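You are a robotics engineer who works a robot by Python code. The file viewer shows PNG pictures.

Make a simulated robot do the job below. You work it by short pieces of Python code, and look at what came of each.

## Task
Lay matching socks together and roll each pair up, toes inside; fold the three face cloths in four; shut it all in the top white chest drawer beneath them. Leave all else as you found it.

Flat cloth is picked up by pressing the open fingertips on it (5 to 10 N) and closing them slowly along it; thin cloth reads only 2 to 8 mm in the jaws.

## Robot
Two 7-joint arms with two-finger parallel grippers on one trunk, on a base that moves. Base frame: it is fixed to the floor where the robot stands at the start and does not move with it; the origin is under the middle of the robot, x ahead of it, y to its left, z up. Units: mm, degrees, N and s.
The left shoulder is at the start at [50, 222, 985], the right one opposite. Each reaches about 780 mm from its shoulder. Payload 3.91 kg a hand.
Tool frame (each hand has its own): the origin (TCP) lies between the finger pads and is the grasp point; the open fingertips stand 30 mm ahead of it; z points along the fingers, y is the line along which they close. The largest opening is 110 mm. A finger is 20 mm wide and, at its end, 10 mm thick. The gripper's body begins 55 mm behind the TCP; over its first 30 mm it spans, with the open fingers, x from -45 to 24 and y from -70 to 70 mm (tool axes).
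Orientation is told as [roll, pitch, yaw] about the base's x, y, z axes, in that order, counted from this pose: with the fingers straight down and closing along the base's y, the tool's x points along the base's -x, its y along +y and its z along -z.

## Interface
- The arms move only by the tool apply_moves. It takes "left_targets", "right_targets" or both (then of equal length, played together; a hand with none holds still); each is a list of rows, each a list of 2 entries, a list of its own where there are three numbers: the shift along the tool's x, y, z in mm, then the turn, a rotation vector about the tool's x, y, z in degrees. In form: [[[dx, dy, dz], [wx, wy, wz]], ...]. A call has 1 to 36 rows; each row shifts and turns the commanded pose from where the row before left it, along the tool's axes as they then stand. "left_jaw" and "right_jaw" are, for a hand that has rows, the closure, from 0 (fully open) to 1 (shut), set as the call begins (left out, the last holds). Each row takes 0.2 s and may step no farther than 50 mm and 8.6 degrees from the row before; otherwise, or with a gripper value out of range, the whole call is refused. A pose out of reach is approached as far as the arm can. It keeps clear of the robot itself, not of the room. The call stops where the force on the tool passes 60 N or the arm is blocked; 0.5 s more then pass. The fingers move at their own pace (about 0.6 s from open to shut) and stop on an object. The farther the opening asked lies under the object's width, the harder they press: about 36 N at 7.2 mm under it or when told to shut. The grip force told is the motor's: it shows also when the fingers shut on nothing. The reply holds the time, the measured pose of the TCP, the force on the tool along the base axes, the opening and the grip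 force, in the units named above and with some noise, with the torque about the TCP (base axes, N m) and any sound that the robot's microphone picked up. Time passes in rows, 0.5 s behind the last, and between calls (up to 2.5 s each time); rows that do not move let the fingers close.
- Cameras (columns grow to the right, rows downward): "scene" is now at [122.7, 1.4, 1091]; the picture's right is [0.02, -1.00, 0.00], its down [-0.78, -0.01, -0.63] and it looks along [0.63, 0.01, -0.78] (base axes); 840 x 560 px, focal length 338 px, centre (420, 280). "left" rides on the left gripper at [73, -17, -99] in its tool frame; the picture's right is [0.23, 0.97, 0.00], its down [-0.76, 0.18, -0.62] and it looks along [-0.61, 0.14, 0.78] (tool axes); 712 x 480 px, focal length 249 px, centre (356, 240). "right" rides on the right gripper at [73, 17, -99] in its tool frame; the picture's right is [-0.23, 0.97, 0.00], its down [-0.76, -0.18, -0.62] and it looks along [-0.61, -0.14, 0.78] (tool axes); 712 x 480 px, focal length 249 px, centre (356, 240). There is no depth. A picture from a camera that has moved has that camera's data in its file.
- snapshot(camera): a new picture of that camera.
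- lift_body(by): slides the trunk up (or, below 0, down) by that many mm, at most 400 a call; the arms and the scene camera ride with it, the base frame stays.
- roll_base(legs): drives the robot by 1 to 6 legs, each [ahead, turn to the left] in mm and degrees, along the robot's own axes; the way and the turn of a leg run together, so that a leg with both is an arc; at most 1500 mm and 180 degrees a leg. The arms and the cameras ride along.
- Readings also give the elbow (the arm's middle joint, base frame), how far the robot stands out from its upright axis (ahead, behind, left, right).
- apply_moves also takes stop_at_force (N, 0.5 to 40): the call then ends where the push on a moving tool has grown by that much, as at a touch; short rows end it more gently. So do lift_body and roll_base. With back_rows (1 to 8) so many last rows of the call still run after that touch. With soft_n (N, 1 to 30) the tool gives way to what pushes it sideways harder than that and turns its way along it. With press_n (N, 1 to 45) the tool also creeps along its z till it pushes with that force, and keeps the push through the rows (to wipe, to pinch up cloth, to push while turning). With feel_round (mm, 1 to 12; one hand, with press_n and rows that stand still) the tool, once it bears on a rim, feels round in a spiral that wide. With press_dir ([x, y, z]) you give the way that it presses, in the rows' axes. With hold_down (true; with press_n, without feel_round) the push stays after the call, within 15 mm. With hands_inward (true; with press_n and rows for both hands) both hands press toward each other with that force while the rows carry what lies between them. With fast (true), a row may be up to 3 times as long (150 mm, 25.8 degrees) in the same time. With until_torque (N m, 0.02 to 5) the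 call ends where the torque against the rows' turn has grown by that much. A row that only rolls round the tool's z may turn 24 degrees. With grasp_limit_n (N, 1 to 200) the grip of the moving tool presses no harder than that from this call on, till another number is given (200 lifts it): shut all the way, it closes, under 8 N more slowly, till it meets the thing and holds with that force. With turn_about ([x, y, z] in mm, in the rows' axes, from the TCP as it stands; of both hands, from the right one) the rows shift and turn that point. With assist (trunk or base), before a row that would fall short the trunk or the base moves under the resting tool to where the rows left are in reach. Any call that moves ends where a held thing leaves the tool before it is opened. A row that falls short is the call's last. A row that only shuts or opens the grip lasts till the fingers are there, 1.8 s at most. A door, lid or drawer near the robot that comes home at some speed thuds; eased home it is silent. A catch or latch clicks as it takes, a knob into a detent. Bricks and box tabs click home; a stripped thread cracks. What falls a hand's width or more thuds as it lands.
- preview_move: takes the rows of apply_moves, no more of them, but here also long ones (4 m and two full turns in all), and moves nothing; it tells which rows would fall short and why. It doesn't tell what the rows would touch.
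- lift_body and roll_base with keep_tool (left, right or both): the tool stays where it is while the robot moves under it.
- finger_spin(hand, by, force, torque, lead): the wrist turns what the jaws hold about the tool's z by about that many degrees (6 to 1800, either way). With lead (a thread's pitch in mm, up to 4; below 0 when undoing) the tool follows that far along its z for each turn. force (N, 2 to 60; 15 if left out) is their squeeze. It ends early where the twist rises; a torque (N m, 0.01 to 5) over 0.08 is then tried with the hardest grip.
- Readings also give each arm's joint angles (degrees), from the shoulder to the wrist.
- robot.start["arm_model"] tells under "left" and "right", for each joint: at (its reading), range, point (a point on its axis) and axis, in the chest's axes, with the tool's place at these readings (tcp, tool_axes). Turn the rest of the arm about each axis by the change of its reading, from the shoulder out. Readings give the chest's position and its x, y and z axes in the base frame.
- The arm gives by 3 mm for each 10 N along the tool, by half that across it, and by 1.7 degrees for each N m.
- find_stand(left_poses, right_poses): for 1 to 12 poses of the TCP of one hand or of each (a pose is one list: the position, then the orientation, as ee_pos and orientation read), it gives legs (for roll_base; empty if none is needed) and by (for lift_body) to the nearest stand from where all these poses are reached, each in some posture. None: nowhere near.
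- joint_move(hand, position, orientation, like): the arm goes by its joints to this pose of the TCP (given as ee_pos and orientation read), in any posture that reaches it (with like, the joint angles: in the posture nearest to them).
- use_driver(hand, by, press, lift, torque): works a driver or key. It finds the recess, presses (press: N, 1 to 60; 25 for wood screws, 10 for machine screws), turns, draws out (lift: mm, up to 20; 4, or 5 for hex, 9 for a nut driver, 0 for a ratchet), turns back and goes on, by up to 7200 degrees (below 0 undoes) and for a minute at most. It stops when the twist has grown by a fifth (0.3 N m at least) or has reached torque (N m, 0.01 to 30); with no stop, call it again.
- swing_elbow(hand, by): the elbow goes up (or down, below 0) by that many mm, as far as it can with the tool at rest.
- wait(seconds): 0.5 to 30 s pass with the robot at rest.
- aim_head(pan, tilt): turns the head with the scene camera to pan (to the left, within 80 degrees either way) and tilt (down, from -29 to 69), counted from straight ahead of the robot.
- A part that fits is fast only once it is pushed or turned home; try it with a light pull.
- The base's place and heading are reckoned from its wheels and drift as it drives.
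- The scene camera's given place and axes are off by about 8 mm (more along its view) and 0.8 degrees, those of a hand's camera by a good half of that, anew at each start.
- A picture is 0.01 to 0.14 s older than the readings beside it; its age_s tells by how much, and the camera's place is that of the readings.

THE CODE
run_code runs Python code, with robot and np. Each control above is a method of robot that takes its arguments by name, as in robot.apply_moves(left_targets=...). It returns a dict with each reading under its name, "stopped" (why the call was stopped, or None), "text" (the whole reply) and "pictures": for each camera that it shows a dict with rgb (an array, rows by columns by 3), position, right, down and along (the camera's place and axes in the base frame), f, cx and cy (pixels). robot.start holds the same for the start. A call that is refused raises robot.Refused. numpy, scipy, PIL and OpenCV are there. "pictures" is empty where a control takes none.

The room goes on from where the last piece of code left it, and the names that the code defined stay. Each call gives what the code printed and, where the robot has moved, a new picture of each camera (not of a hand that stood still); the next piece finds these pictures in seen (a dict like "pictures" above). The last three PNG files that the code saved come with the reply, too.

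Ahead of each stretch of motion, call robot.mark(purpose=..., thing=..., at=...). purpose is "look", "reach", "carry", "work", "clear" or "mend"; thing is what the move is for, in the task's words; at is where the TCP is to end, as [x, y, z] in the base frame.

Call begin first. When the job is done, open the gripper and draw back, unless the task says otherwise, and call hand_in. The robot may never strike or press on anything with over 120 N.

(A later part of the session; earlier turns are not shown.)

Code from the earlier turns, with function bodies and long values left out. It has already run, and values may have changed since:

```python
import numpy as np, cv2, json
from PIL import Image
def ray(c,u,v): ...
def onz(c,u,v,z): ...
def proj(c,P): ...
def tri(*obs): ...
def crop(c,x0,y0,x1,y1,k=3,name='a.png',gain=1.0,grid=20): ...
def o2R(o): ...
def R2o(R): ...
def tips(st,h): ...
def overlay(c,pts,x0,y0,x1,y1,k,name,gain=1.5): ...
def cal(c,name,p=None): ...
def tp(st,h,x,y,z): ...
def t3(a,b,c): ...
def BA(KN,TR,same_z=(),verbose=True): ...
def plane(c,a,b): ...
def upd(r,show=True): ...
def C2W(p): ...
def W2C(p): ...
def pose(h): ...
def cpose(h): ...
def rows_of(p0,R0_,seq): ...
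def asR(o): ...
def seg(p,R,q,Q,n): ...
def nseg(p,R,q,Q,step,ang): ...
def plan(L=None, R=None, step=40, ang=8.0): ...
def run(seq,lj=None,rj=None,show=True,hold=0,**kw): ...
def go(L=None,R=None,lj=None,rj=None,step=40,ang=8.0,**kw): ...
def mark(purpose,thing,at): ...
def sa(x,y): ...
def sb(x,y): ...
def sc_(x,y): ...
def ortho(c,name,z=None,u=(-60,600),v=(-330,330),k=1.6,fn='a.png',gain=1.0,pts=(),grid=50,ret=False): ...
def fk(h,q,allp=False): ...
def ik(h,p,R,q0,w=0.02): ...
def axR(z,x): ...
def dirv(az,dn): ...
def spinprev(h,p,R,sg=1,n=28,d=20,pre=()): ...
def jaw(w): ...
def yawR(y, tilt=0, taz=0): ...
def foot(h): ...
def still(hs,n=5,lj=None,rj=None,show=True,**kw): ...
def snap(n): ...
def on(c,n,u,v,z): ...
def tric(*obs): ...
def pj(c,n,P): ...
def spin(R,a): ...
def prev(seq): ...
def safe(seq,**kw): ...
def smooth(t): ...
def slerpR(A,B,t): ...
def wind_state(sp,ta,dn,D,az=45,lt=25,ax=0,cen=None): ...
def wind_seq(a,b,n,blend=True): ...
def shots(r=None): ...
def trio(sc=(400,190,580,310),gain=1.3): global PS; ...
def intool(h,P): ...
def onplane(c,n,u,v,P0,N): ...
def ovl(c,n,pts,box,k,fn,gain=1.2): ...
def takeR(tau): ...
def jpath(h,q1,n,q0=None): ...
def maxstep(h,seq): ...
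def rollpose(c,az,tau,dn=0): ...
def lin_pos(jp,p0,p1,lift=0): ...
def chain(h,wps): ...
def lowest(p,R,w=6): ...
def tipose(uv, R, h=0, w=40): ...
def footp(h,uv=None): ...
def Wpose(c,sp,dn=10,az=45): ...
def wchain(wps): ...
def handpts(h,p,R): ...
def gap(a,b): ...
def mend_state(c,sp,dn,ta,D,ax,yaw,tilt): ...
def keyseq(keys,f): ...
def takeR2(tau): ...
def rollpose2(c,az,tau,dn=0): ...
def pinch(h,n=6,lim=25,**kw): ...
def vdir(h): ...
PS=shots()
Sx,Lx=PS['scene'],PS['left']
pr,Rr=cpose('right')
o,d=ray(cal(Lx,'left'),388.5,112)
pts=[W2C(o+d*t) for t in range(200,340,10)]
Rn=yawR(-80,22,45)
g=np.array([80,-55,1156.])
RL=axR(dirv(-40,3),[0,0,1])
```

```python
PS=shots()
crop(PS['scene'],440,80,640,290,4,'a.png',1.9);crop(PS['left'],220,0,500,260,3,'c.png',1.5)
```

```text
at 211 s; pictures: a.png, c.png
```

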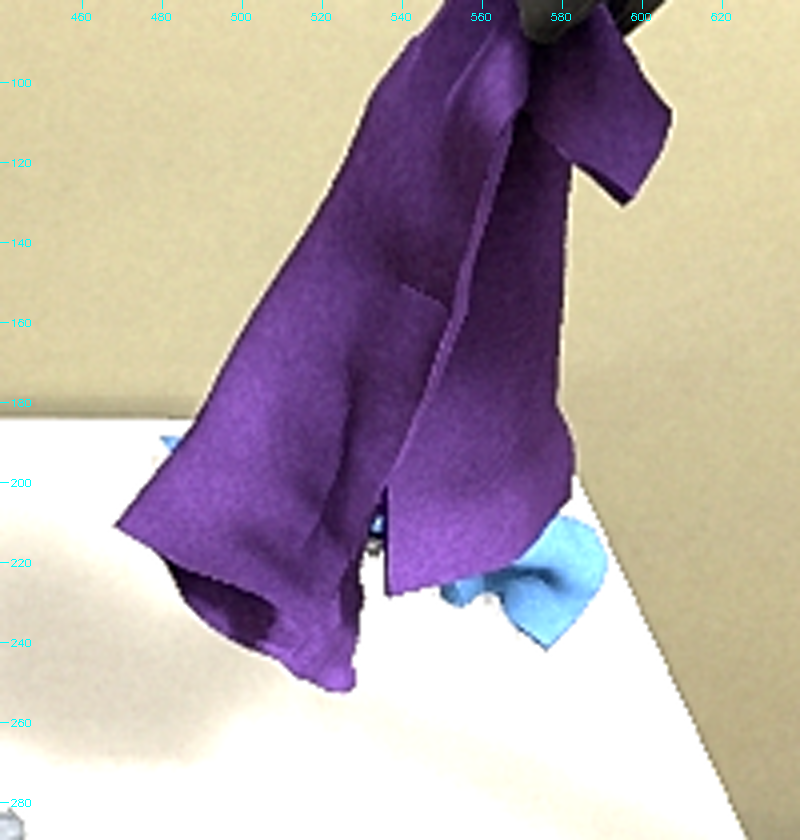

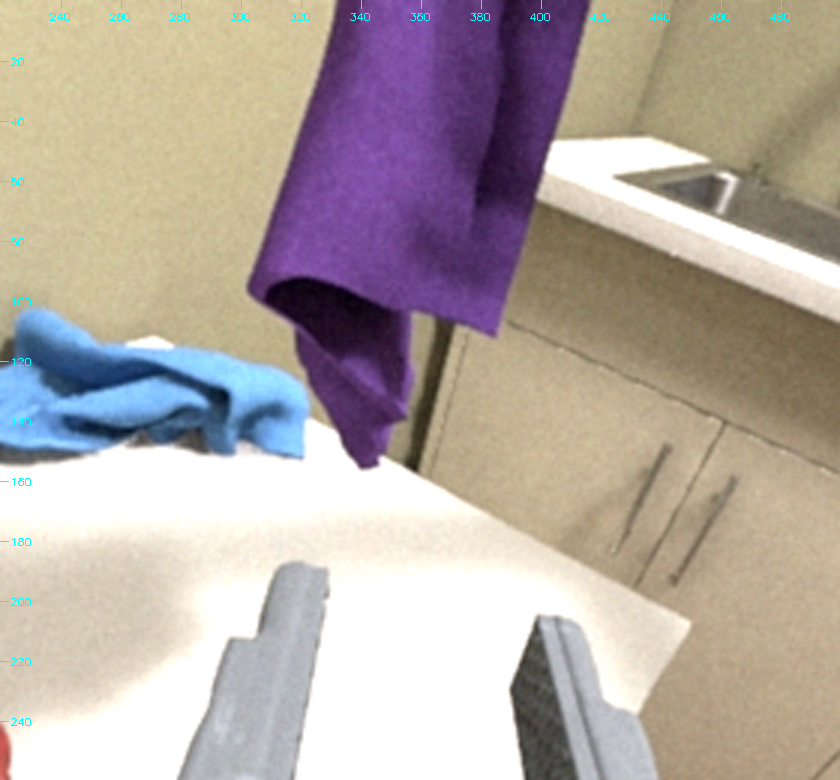

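```python
Rn=yawR(-95,20,45);g=np.array([110,-40,1156.])
RL=axR(dirv(-55,3),[0,0,1])
r=safe(plan(R=[(g-25*Rn[:,2],Rn)],L=[((85,78,992),RL)],ang=6),hold=4)
```

```text
t 215.7 stopped None
  left c [ 84.7  77.1 992.1] o [  3.   87.2 128. ] F [1.2, -2.0, -2.0] open 40.1 gf 0.1 q [22, 35, -47, 119, -143, 18, 4]
  right c [ 104.3  -46.3 1180.5] o [ 13.2  15.5 -93. ] F [-0.3, 1.3, 1.2] open 4.8 gf 21.3 q [96, 38, -62, 100, -85, 101, -22]
   left_mean force: [0.92, -1.38, -1.61] | right_mean force: [-0.01, 1.04, 0.36] | left joints allow a turn about the tool's z of: [200.0, -150.0] | right joints allow a turn about the tool's z of: [190.0, -150.0]
at 216 s; pictures: scene, right, left
```

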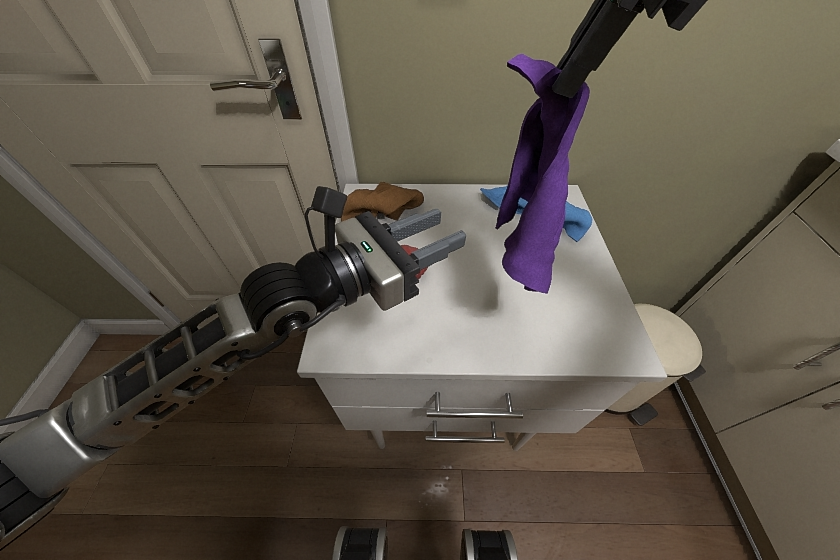

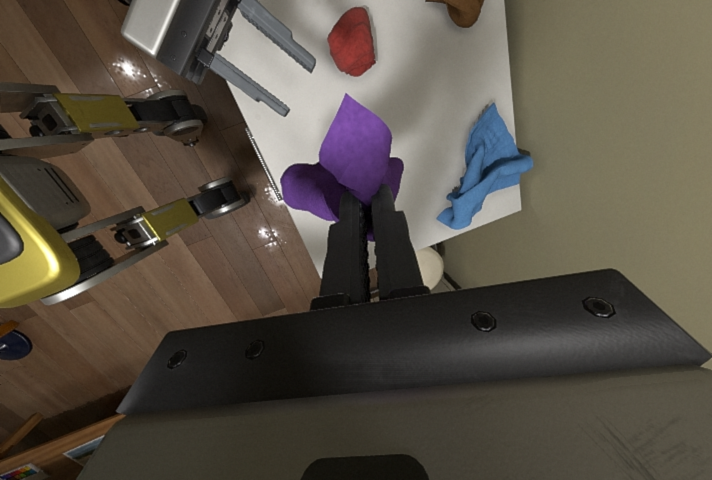

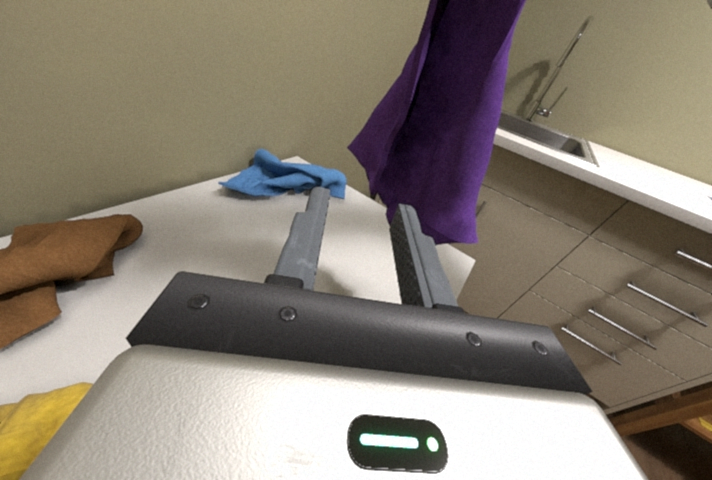

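```python
PS=shots()
crop(PS['scene'],460,80,620,300,5,'a.png',1.9);crop(PS['left'],300,0,560,260,4,'c.png',1.9)
```

```text
at 218 s; pictures: a.png, c.png
```

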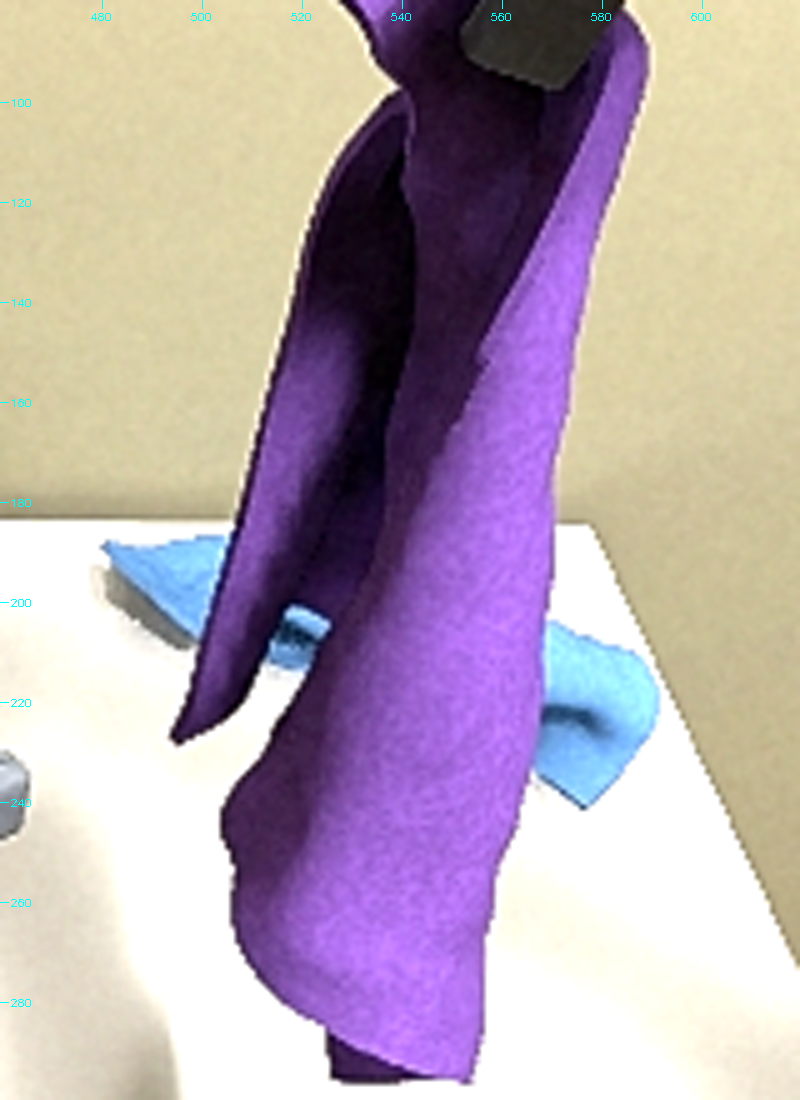

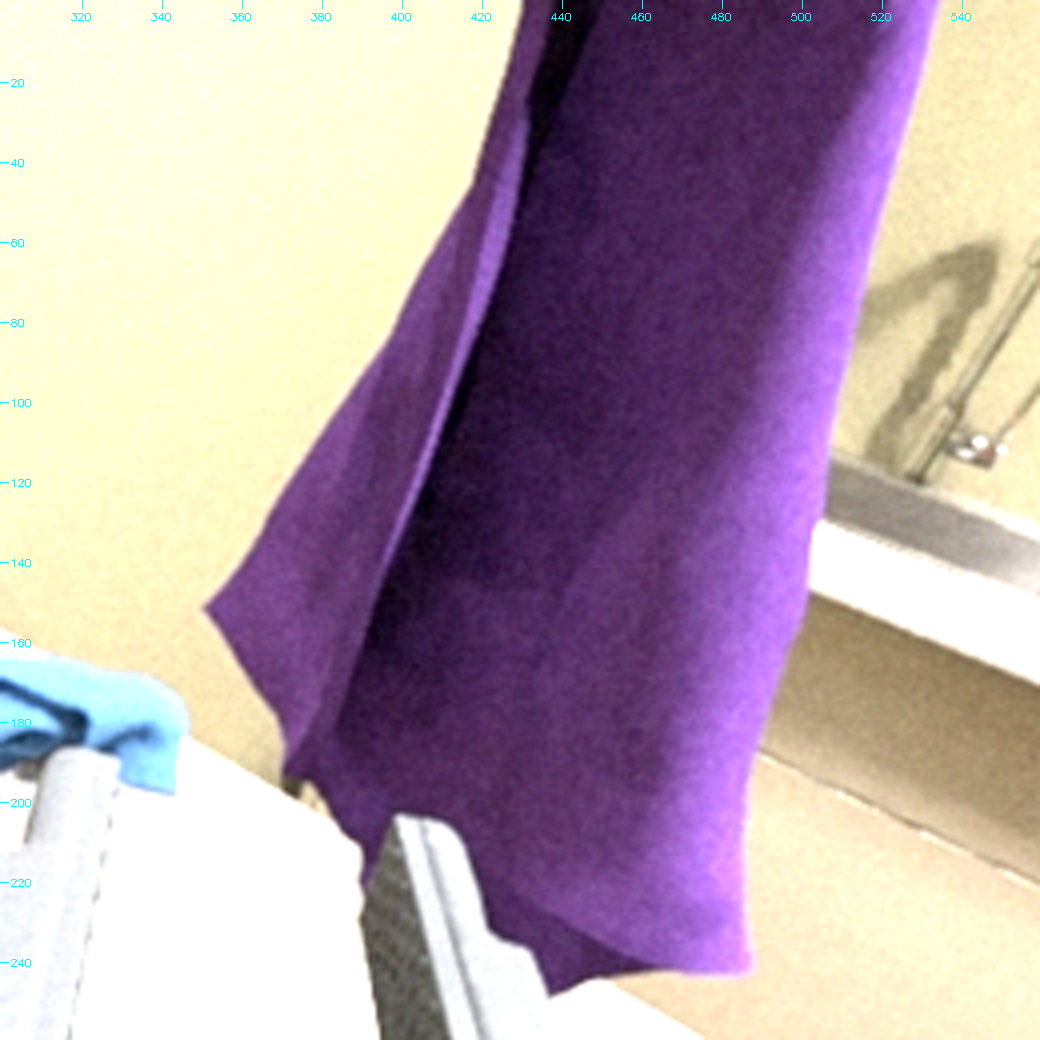

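```python
Sx,Lx=PS['scene'],PS['left']
def epi(ca,na,uv,cb,nb,ts):
    o,d=ray(cal(ca,na),*uv);return [W2C(o+d*t) for t in ts]
def dots(c,n,groups,box,k,fn,gain=1.8):
    x0,y0,x1,y1=box;im=np.clip(c['rgb'][y0:y1,x0:x1].astype(float)*gain,0,255).astype(np.uint8)
    im=cv2.resize(im,None,fx=k,fy=k,interpolation=cv2.INTER_CUBIC)
    for col,pts in zip([(255,0,0),(0,255,0),(0,128,255),(255,255,0),(0,0,0)],groups):
        for u,v in pj(c,n,np.array(pts)):cv2.circle(im,(int((u-x0)*k),int((v-y0)*k)),2,col,-1)
    Image.fromarray(im).save(fn)
ts=range(400,560,10)
G=[epi(Sx,'scene',uv,Lx,'left',ts) for uv in[(494,229),(504,243),(554,296),(512,215)]]
dots(Lx,'left',G,(320,100,520,270),5,'c.png',2.2)
for a,b in[((494,229),(372,193)),((504,243),(372,193)),((504,243),(388,210)),((554,296),(488,242)),((494,229),(350,151))]:print(a,b,tric((Sx,'scene',*a),(Lx,'left',*b)))
```

```text
(494, 229) (372, 193) (array([124.5,  -8.7, 968.1]), [2.5, 2.5])
(504, 243) (372, 193) (array([127.6, -27.3, 950.3]), [11.0, 11.0])
(504, 243) (388, 210) (array([111.2, -23. , 953.2]), [1.5, 1.5])
(554, 296) (488, 242) (array([ 23.2, -71.7, 948.7]), [0.0, 0.0])
(494, 229) (350, 151) (array([139. ,  -6.6, 980.8]), [21.7, 21.7])
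at 218 s; pictures: c.png
```

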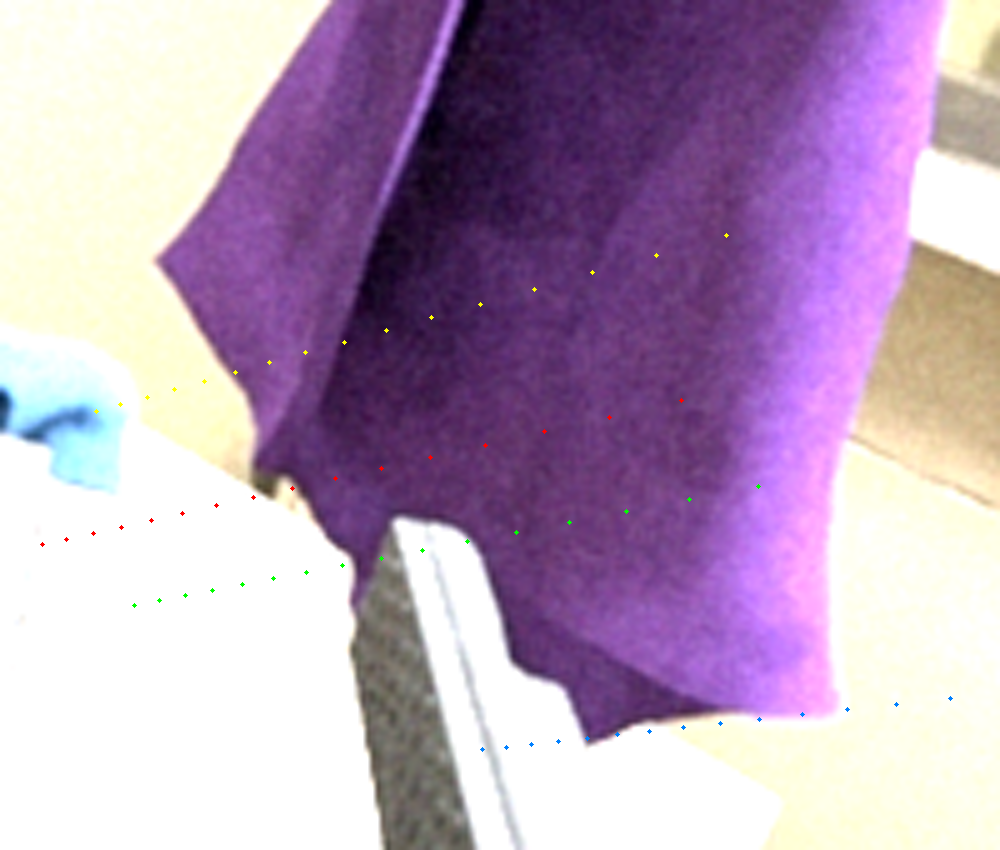

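```python
for a,b in[((508,220),(369,180)),((516,201),(358,162)),((503,195),(392,148)),((511,160),(416,85))]:print(a,b,tric((Sx,'scene',*a),(Lx,'left',*b)))
c2=np.array([124,-8,968.]);RL=axR(dirv(-60,0),[0,0,1])
tgt=c2+[0,0,16]-6*RL[:,2]
r=safe(plan(L=[(tgt-50*RL[:,2],RL,25)]),lj=jaw(26),hold=2)
PS=shots()
crop(PS['scene'],440,160,580,300,6,'a.png',1.7);crop(PS['left'],290,40,500,260,4,'c.png',2.0)
```

```text
(508, 220) (369, 180) (array([141.9, -30.1, 967.2]), [1.0, 1.0])
(516, 201) (358, 162) (array([167.8, -43.2, 974.9]), [3.0, 3.0])
(503, 195) (392, 148) (array([ 125.3,  -11.5, 1014.7]), [4.7, 4.7])
(511, 160) (416, 85) (array([ 125.7,  -13.4, 1059.4]), [7.7, 7.7])
t 221.8 stopped None
  left c [ 96.1  41.3 983.4] o [-110.7   89.8    9.5] F [1.2, -0.1, -1.2] open 26.4 gf 0.1 q [31, 32, -57, 110, -136, 8, 0]
  right c [ 104.1  -46.1 1180.6] o [ 13.2  15.4 -93. ] F [-0.4, 0.3, 0.3] open 4.8 gf 21.3 q [96, 38, -62, 100, -85, 101, -22]
   left_mean force: [1.24, -0.27, -1.1] | right_mean force: [-0.37, 0.66, 0.56] | left joints allow a turn about the tool's z of: [200.0, -190.0]
at 222 s; pictures: scene, left, a.png, c.png
```

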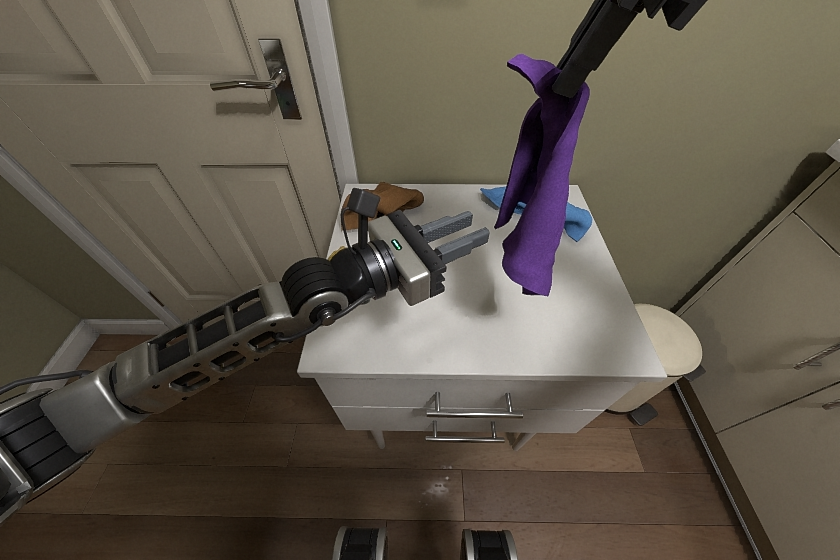

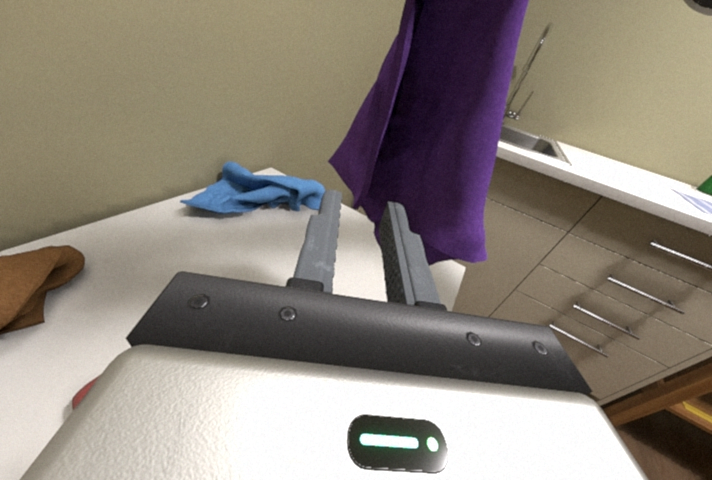

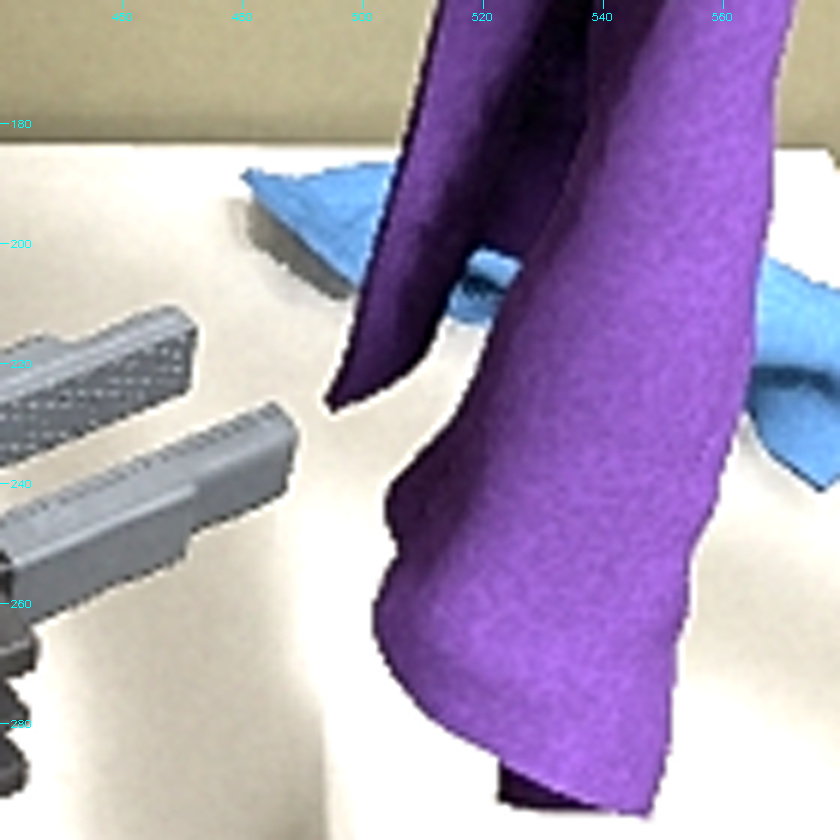

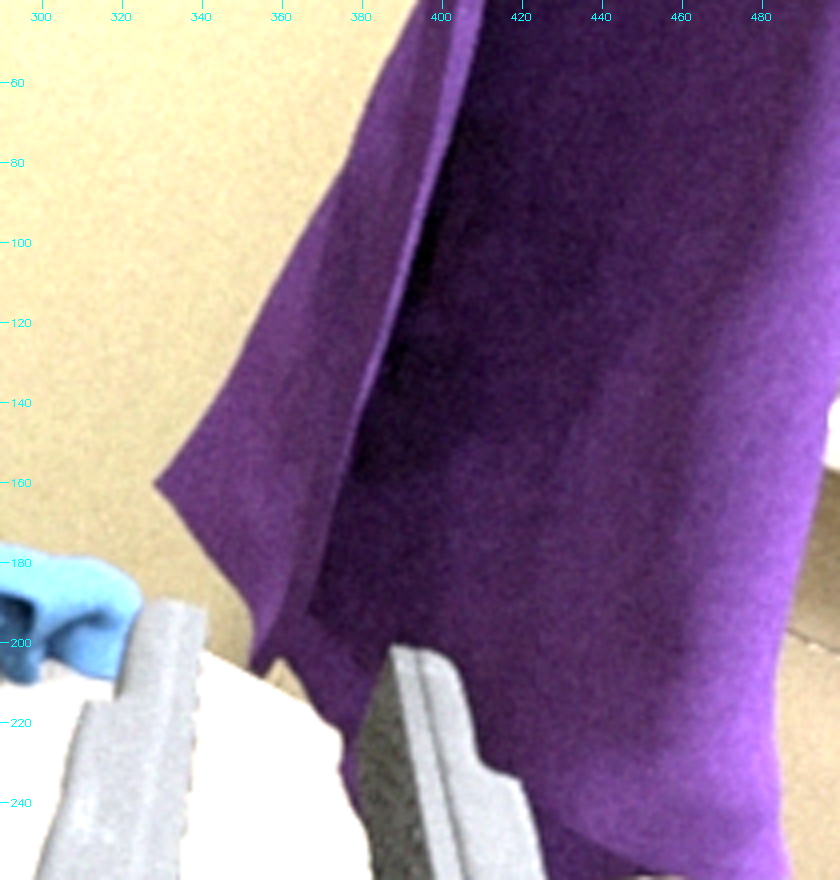

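```python
c2,e=tric((PS['scene'],'scene',494.3,228),(PS['left'],'left',353,209));print(c2,e,intool('left',c2))
tgt=c2+[0,0,14]-3*RL[:,2]
r=safe(plan(L=[(tgt,RL,14)]),hold=1,show=False)
r=still(['left'],2,lj=1,grasp_limit_n=25)
PS=shots()
crop(PS['scene'],440,160,580,300,6,'a.png',1.7);crop(PS['left'],290,40,500,300,4,'c.png',2.0)
```

```text
[126.2  -9.2 966.9] [1.5, 1.5] [-16.6  -0.5  58.8]
t 224.7 stopped None
  left c [124.5  -7.4 980.9] o [ 52.9  89.7 172.5] F [0.8, -1.7, -0.4] open 2.9 gf 36.1 q [36, 22, -60, 100, -135, 9, -2]
  right c [ 104.3  -46.3 1180.5] o [ 13.2  15.4 -93. ] F [0.0, 0.8, 0.6] open 4.8 gf 21.3 q [96, 38, -62, 100, -85, 101, -22]
   left_mean force: [0.79, -1.68, -0.43] | right_mean force: [0.07, 0.82, 0.55] | left joints allow a turn about the tool's z of: [200.0, -150.0]
at 225 s; pictures: scene, left, a.png, c.png
```

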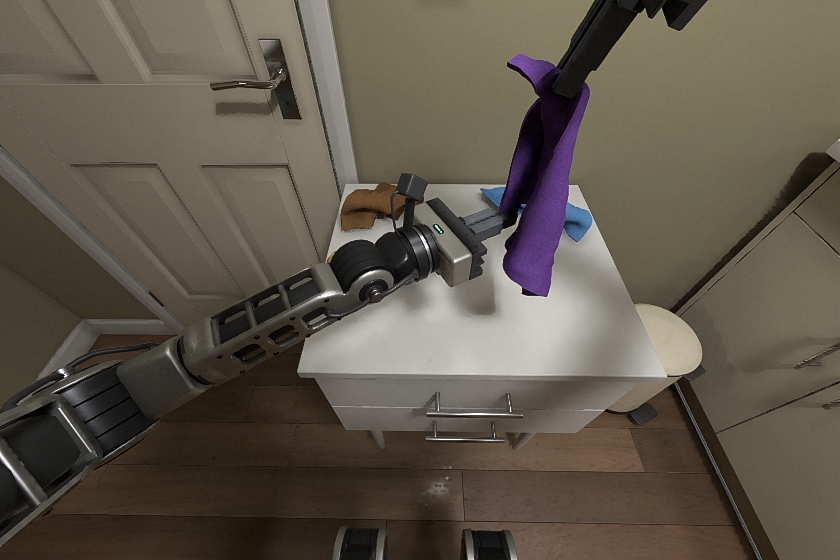

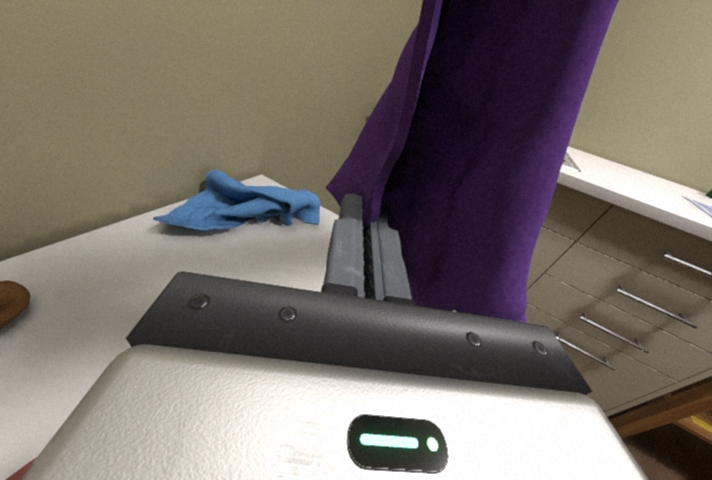

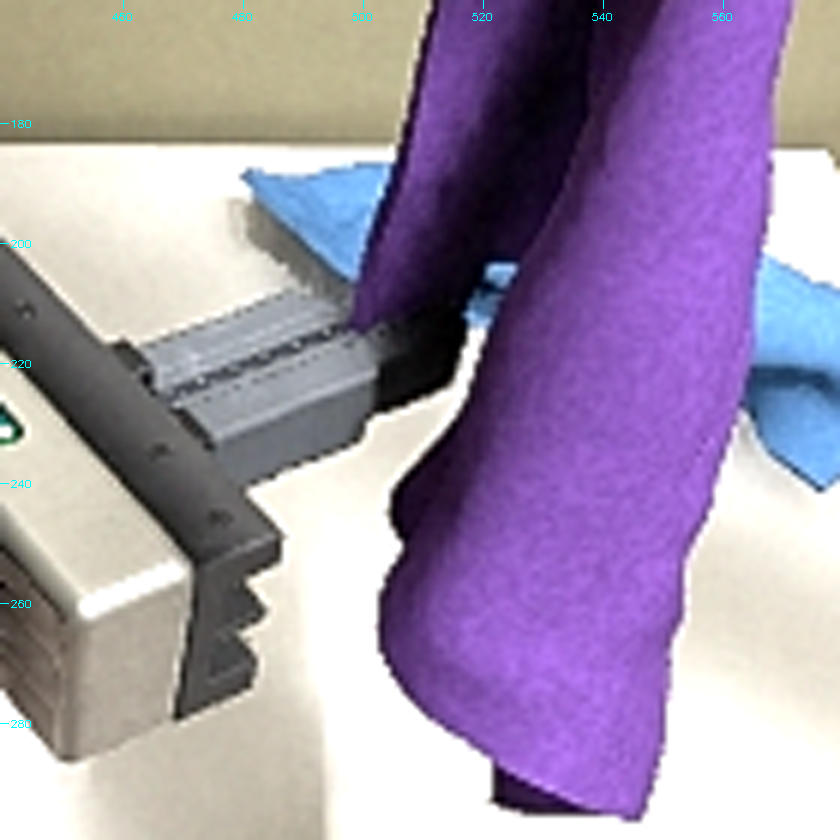

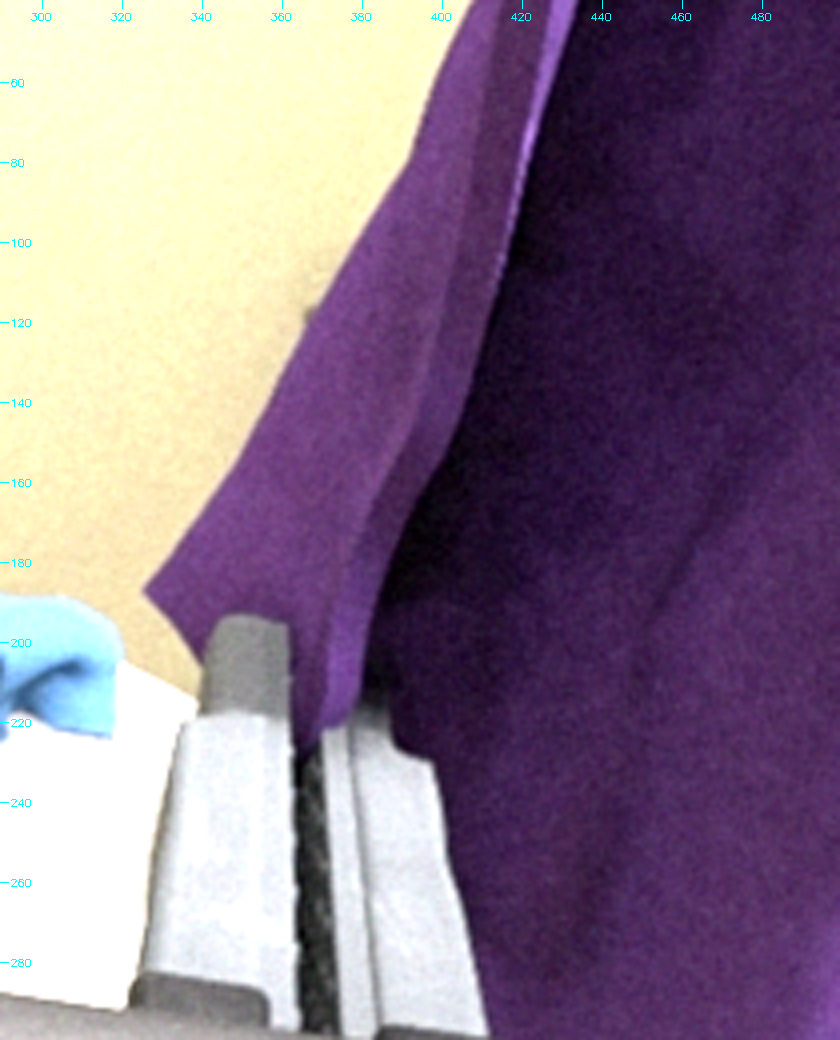

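```python
def gp(g,R,d=20): return (np.array(g,float)-d*R[:,2],R)
RLs=yawR(90,10,-90);RRs=yawR(22,15,30)
Ls=chain('left',[(*gp((70,-25,1005),slerpR(cpose('left')[1],RLs,.5)),8),(*gp((15,-50,1030),RLs),8)])
Rs=chain('right',[(*gp((62,-150,1105),slerpR(cpose('right')[1],RRs,.5),25),8),(*gp((15,-224,1026),RRs,25),8)])
print([round(float(np.linalg.norm(a[0]+20*a[1][:,2]-b[0]-25*b[1][:,2]))) for a,b in zip(Ls,Rs)],[round(float(gap(a,b))) for a,b in zip(Ls,Rs)],maxstep('left',Ls),maxstep('right',Rs))
mark('work','spread the purple face cloth',Rs[-1][0])
r=safe({'left':Ls,'right':Rs},hold=3)
```

```text
[171, 164, 159, 155, 154, 154, 156, 160, 157, 156, 156, 157, 159, 163, 168, 174] [109, 108, 109, 107, 107, 109, 111, 101, 84, 71, 63, 57, 52, 43, 37, 30] (np.float64(8.765563674355068), np.float64(5.27008179321706)) (np.float64(16.141069150141114), np.float64(7.351498058580346))
t 228.7 stopped None
  left c [  14.7  -46.6 1049.6] o [-0.3 10.  90.3] F [1.1, -0.4, -1.8] open 2.9 gf 22.0 q [85, -4, -73, 88, -96, 97, 0]
  right c [   8.6 -226.8 1050.1] o [  2.2 -15.   21.6] F [1.8, 2.5, 0.9] open 4.6 gf 21.5 q [74, 82, -59, 127, -86, 88, -158]
   left_mean force: [1.01, -0.19, -1.57] | right_mean force: [1.41, 1.87, 0.01] | left joints allow a turn about the tool's z of: [170.0, -170.0] | right joints allow a turn about the tool's z of: [330.0, -10.0]
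at 229 s; pictures: scene, right, left
```

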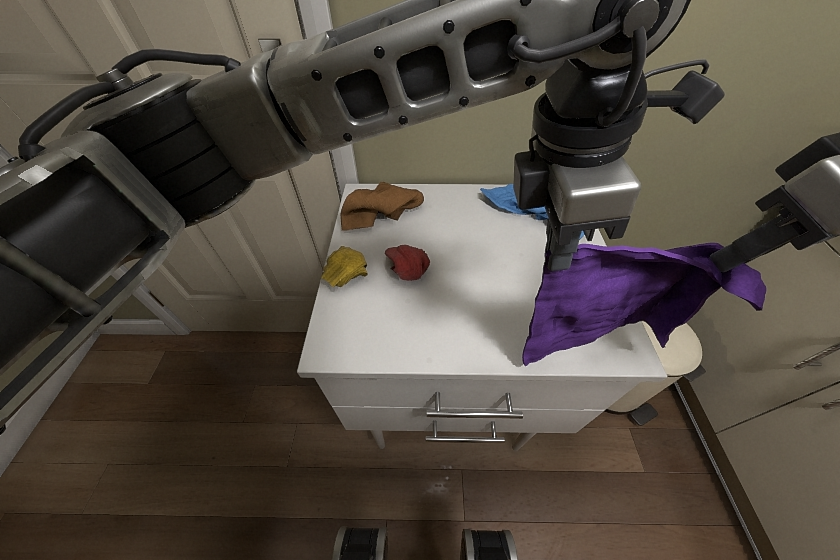

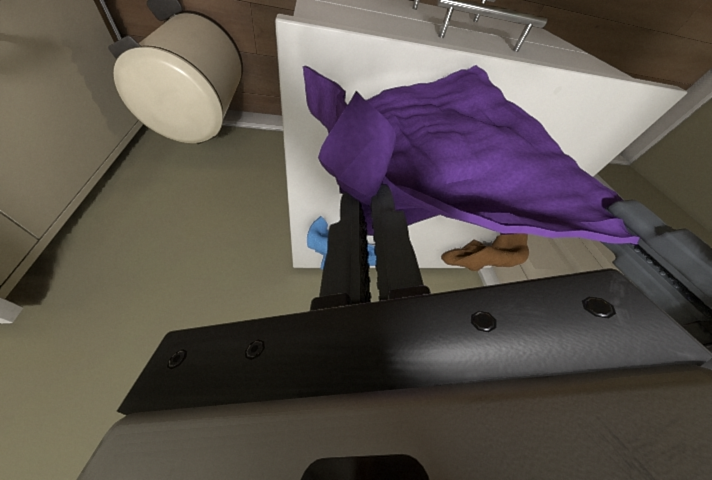

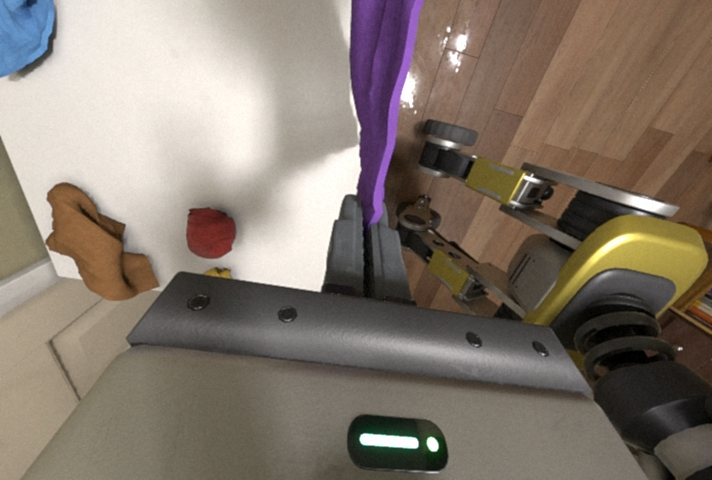

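```python
PS=shots()
crop(PS['scene'],500,220,790,390,5,'a.png',1.9);crop(PS['right'],280,40,680,270,3,'b.png',1.9)
```

```text
at 231 s; pictures: a.png, b.png
```

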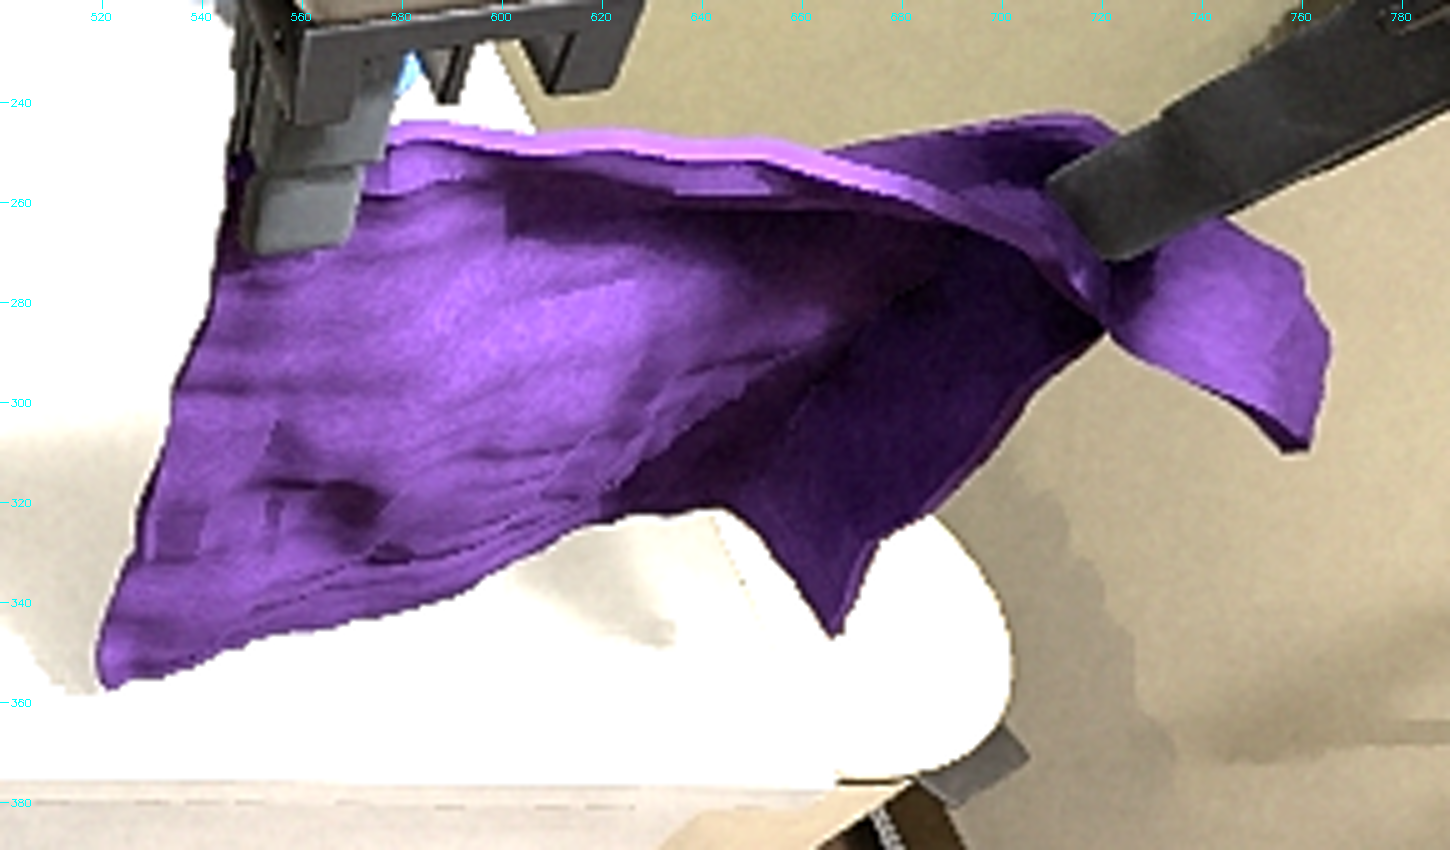

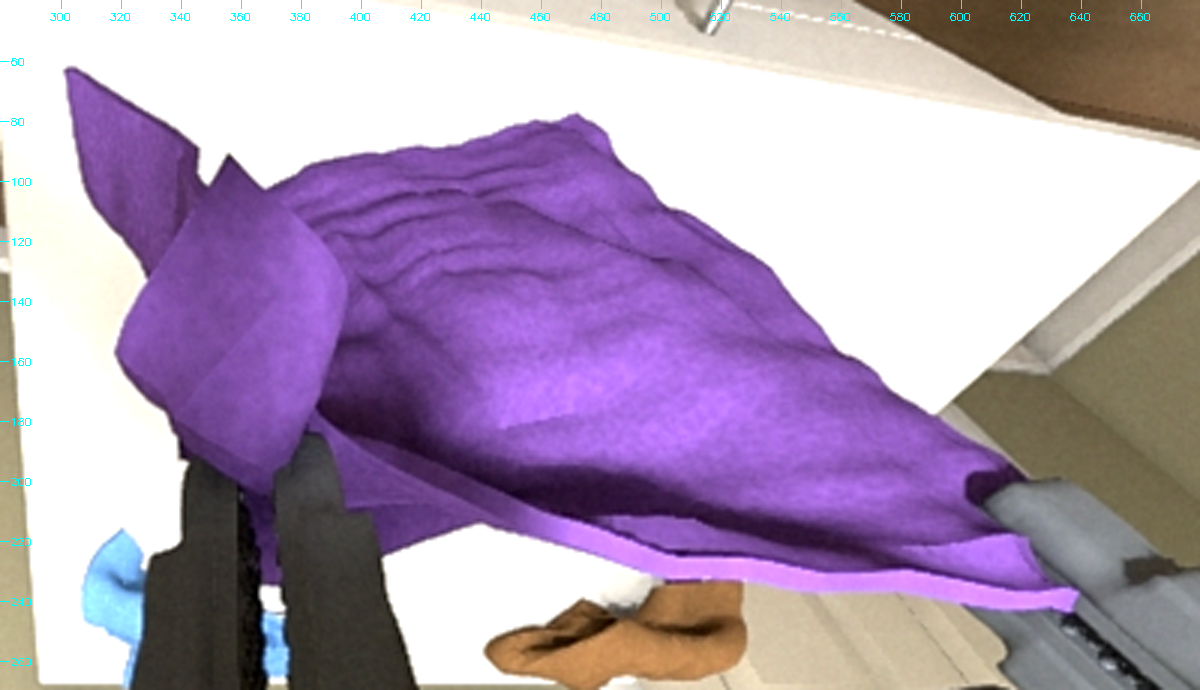

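```python
Sx,Rx=PS['scene'],PS['right']
for nm,a,b in[('LB',(520.5,357.5),(473,77)),('RB',(667,347),(302,62)),('RT',(760,310),(356.5,91))]:print(nm,tric((Sx,'scene',*a),(Rx,'right',*b)))
pl,Rl=cpose('left');print('LT',pl+Rl@np.array([-14,0,3]));pr,Rr=cpose('right');print('grip R',pr+25*Rr[:,2])
```

```text
LB (array([ 15. , -63.4, 798.1]), [0.8, 0.8])
RB (array([  13. , -263.5,  839.9]), [1.2, 1.2])
RT (array([ -35.5, -236. , 1008.9]), [0.5, 0.5])
LT [  14.7  -33.3 1044.2]
grip R [  14.3 -223.5 1026. ]
at 231 s; pictures: none, as the robot has not moved
```

```python
RLh=yawR(90,5,-60)
Ls=chain('left',[(*gp((60,-15,1110),RLh),4),(*gp((100,5,1165),RLh),4)])
Rs=chain('right',[(*gp((60,-160,1020),yawR(0,25,45),25),4),(*gp((100,-75,1010),yawR(-20,35,60),25),4)])
print([round(float(np.linalg.norm(a[0]+20*a[1][:,2]-b[0]-25*b[1][:,2]))) for a,b in zip(Ls,Rs)],[round(float(gap(a,b))) for a,b in zip(Ls,Rs)],maxstep('left',Ls),maxstep('right',Rs))
mark('work','purple face cloth',Rs[-1][0])
r=safe({'left':Ls,'right':Rs},show=False)
RRp=axR(dirv(58,3),[0,0,1]);pr,Rr=cpose('right')
Rs=chain('right',[(pr,Rr,2),(pr-45*Rr[:,2]+[0,-15,0],slerpR(Rr,RRp,.12),3),((45,-150,945),RRp,13)])
print(maxstep('right',Rs),min(gap(cpose('left'),b) for b in Rs))
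mark('reach','corner of the purple face cloth',[100,-50,935])
r=safe({'right':Rs},rj=jaw(34))
```

```text
[168, 166, 167, 171, 167, 166, 169, 174] [31, 31, 37, 43, 50, 62, 64, 62] (np.float64(24.38950523323353), np.float64(1.5198395977784984)) (np.float64(22.612127380531984), np.float64(6.309785111948275))
(np.float64(18.063487483644035), np.float64(7.46332120495627)) 56.457067238158395
t 239.2 stopped None
  left c [  99.3    5.9 1184.4] o [-2.3  4.2 89.9] F [1.5, -0.5, -3.1] open 2.9 gf 22.4 q [111, -3, -79, 62, -76, 103, -21]
  right c [  43.5 -153.7  941.3] o [  -2.4   85.8 -124.9] F [-0.8, -1.3, 1.8] open 33.6 gf 0.0 q [12, 79, -49, 110, 16, 35, -139]
   right joints allow a turn about the tool's z of: [320.0, -100.0]
at 239 s; pictures: scene, right, left
```

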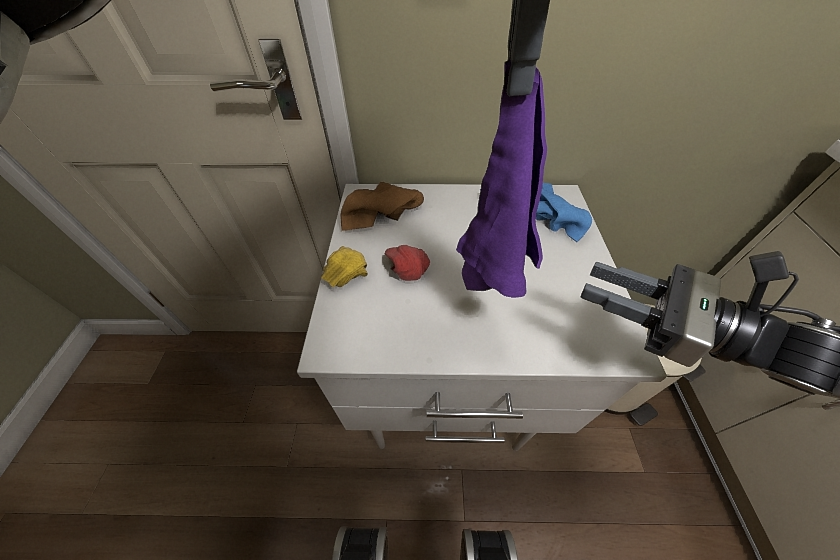

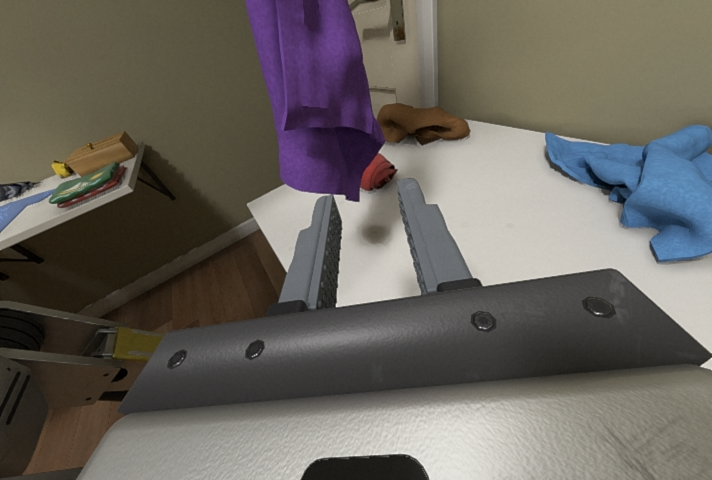

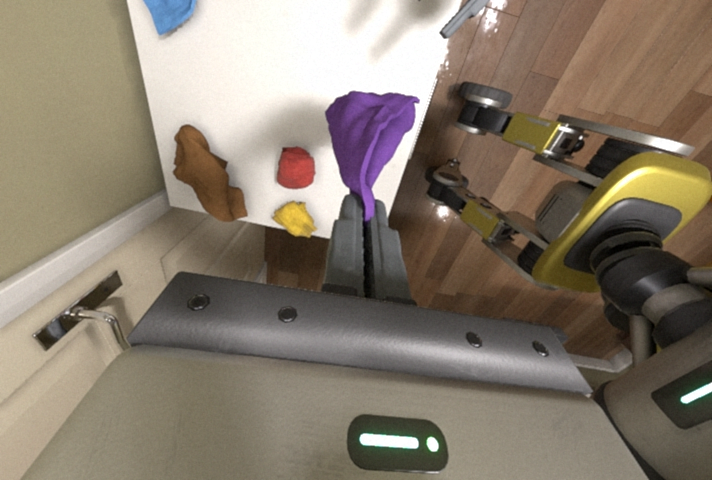

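```python
PS=shots()
crop(PS['scene'],440,130,580,310,6,'a.png',1.9);crop(PS['right'],230,0,410,220,5,'b.png',1.9);crop(PS['left'],310,70,440,230,6,'c.png',1.3)
```

```text
at 241 s; pictures: a.png, b.png, c.png
```

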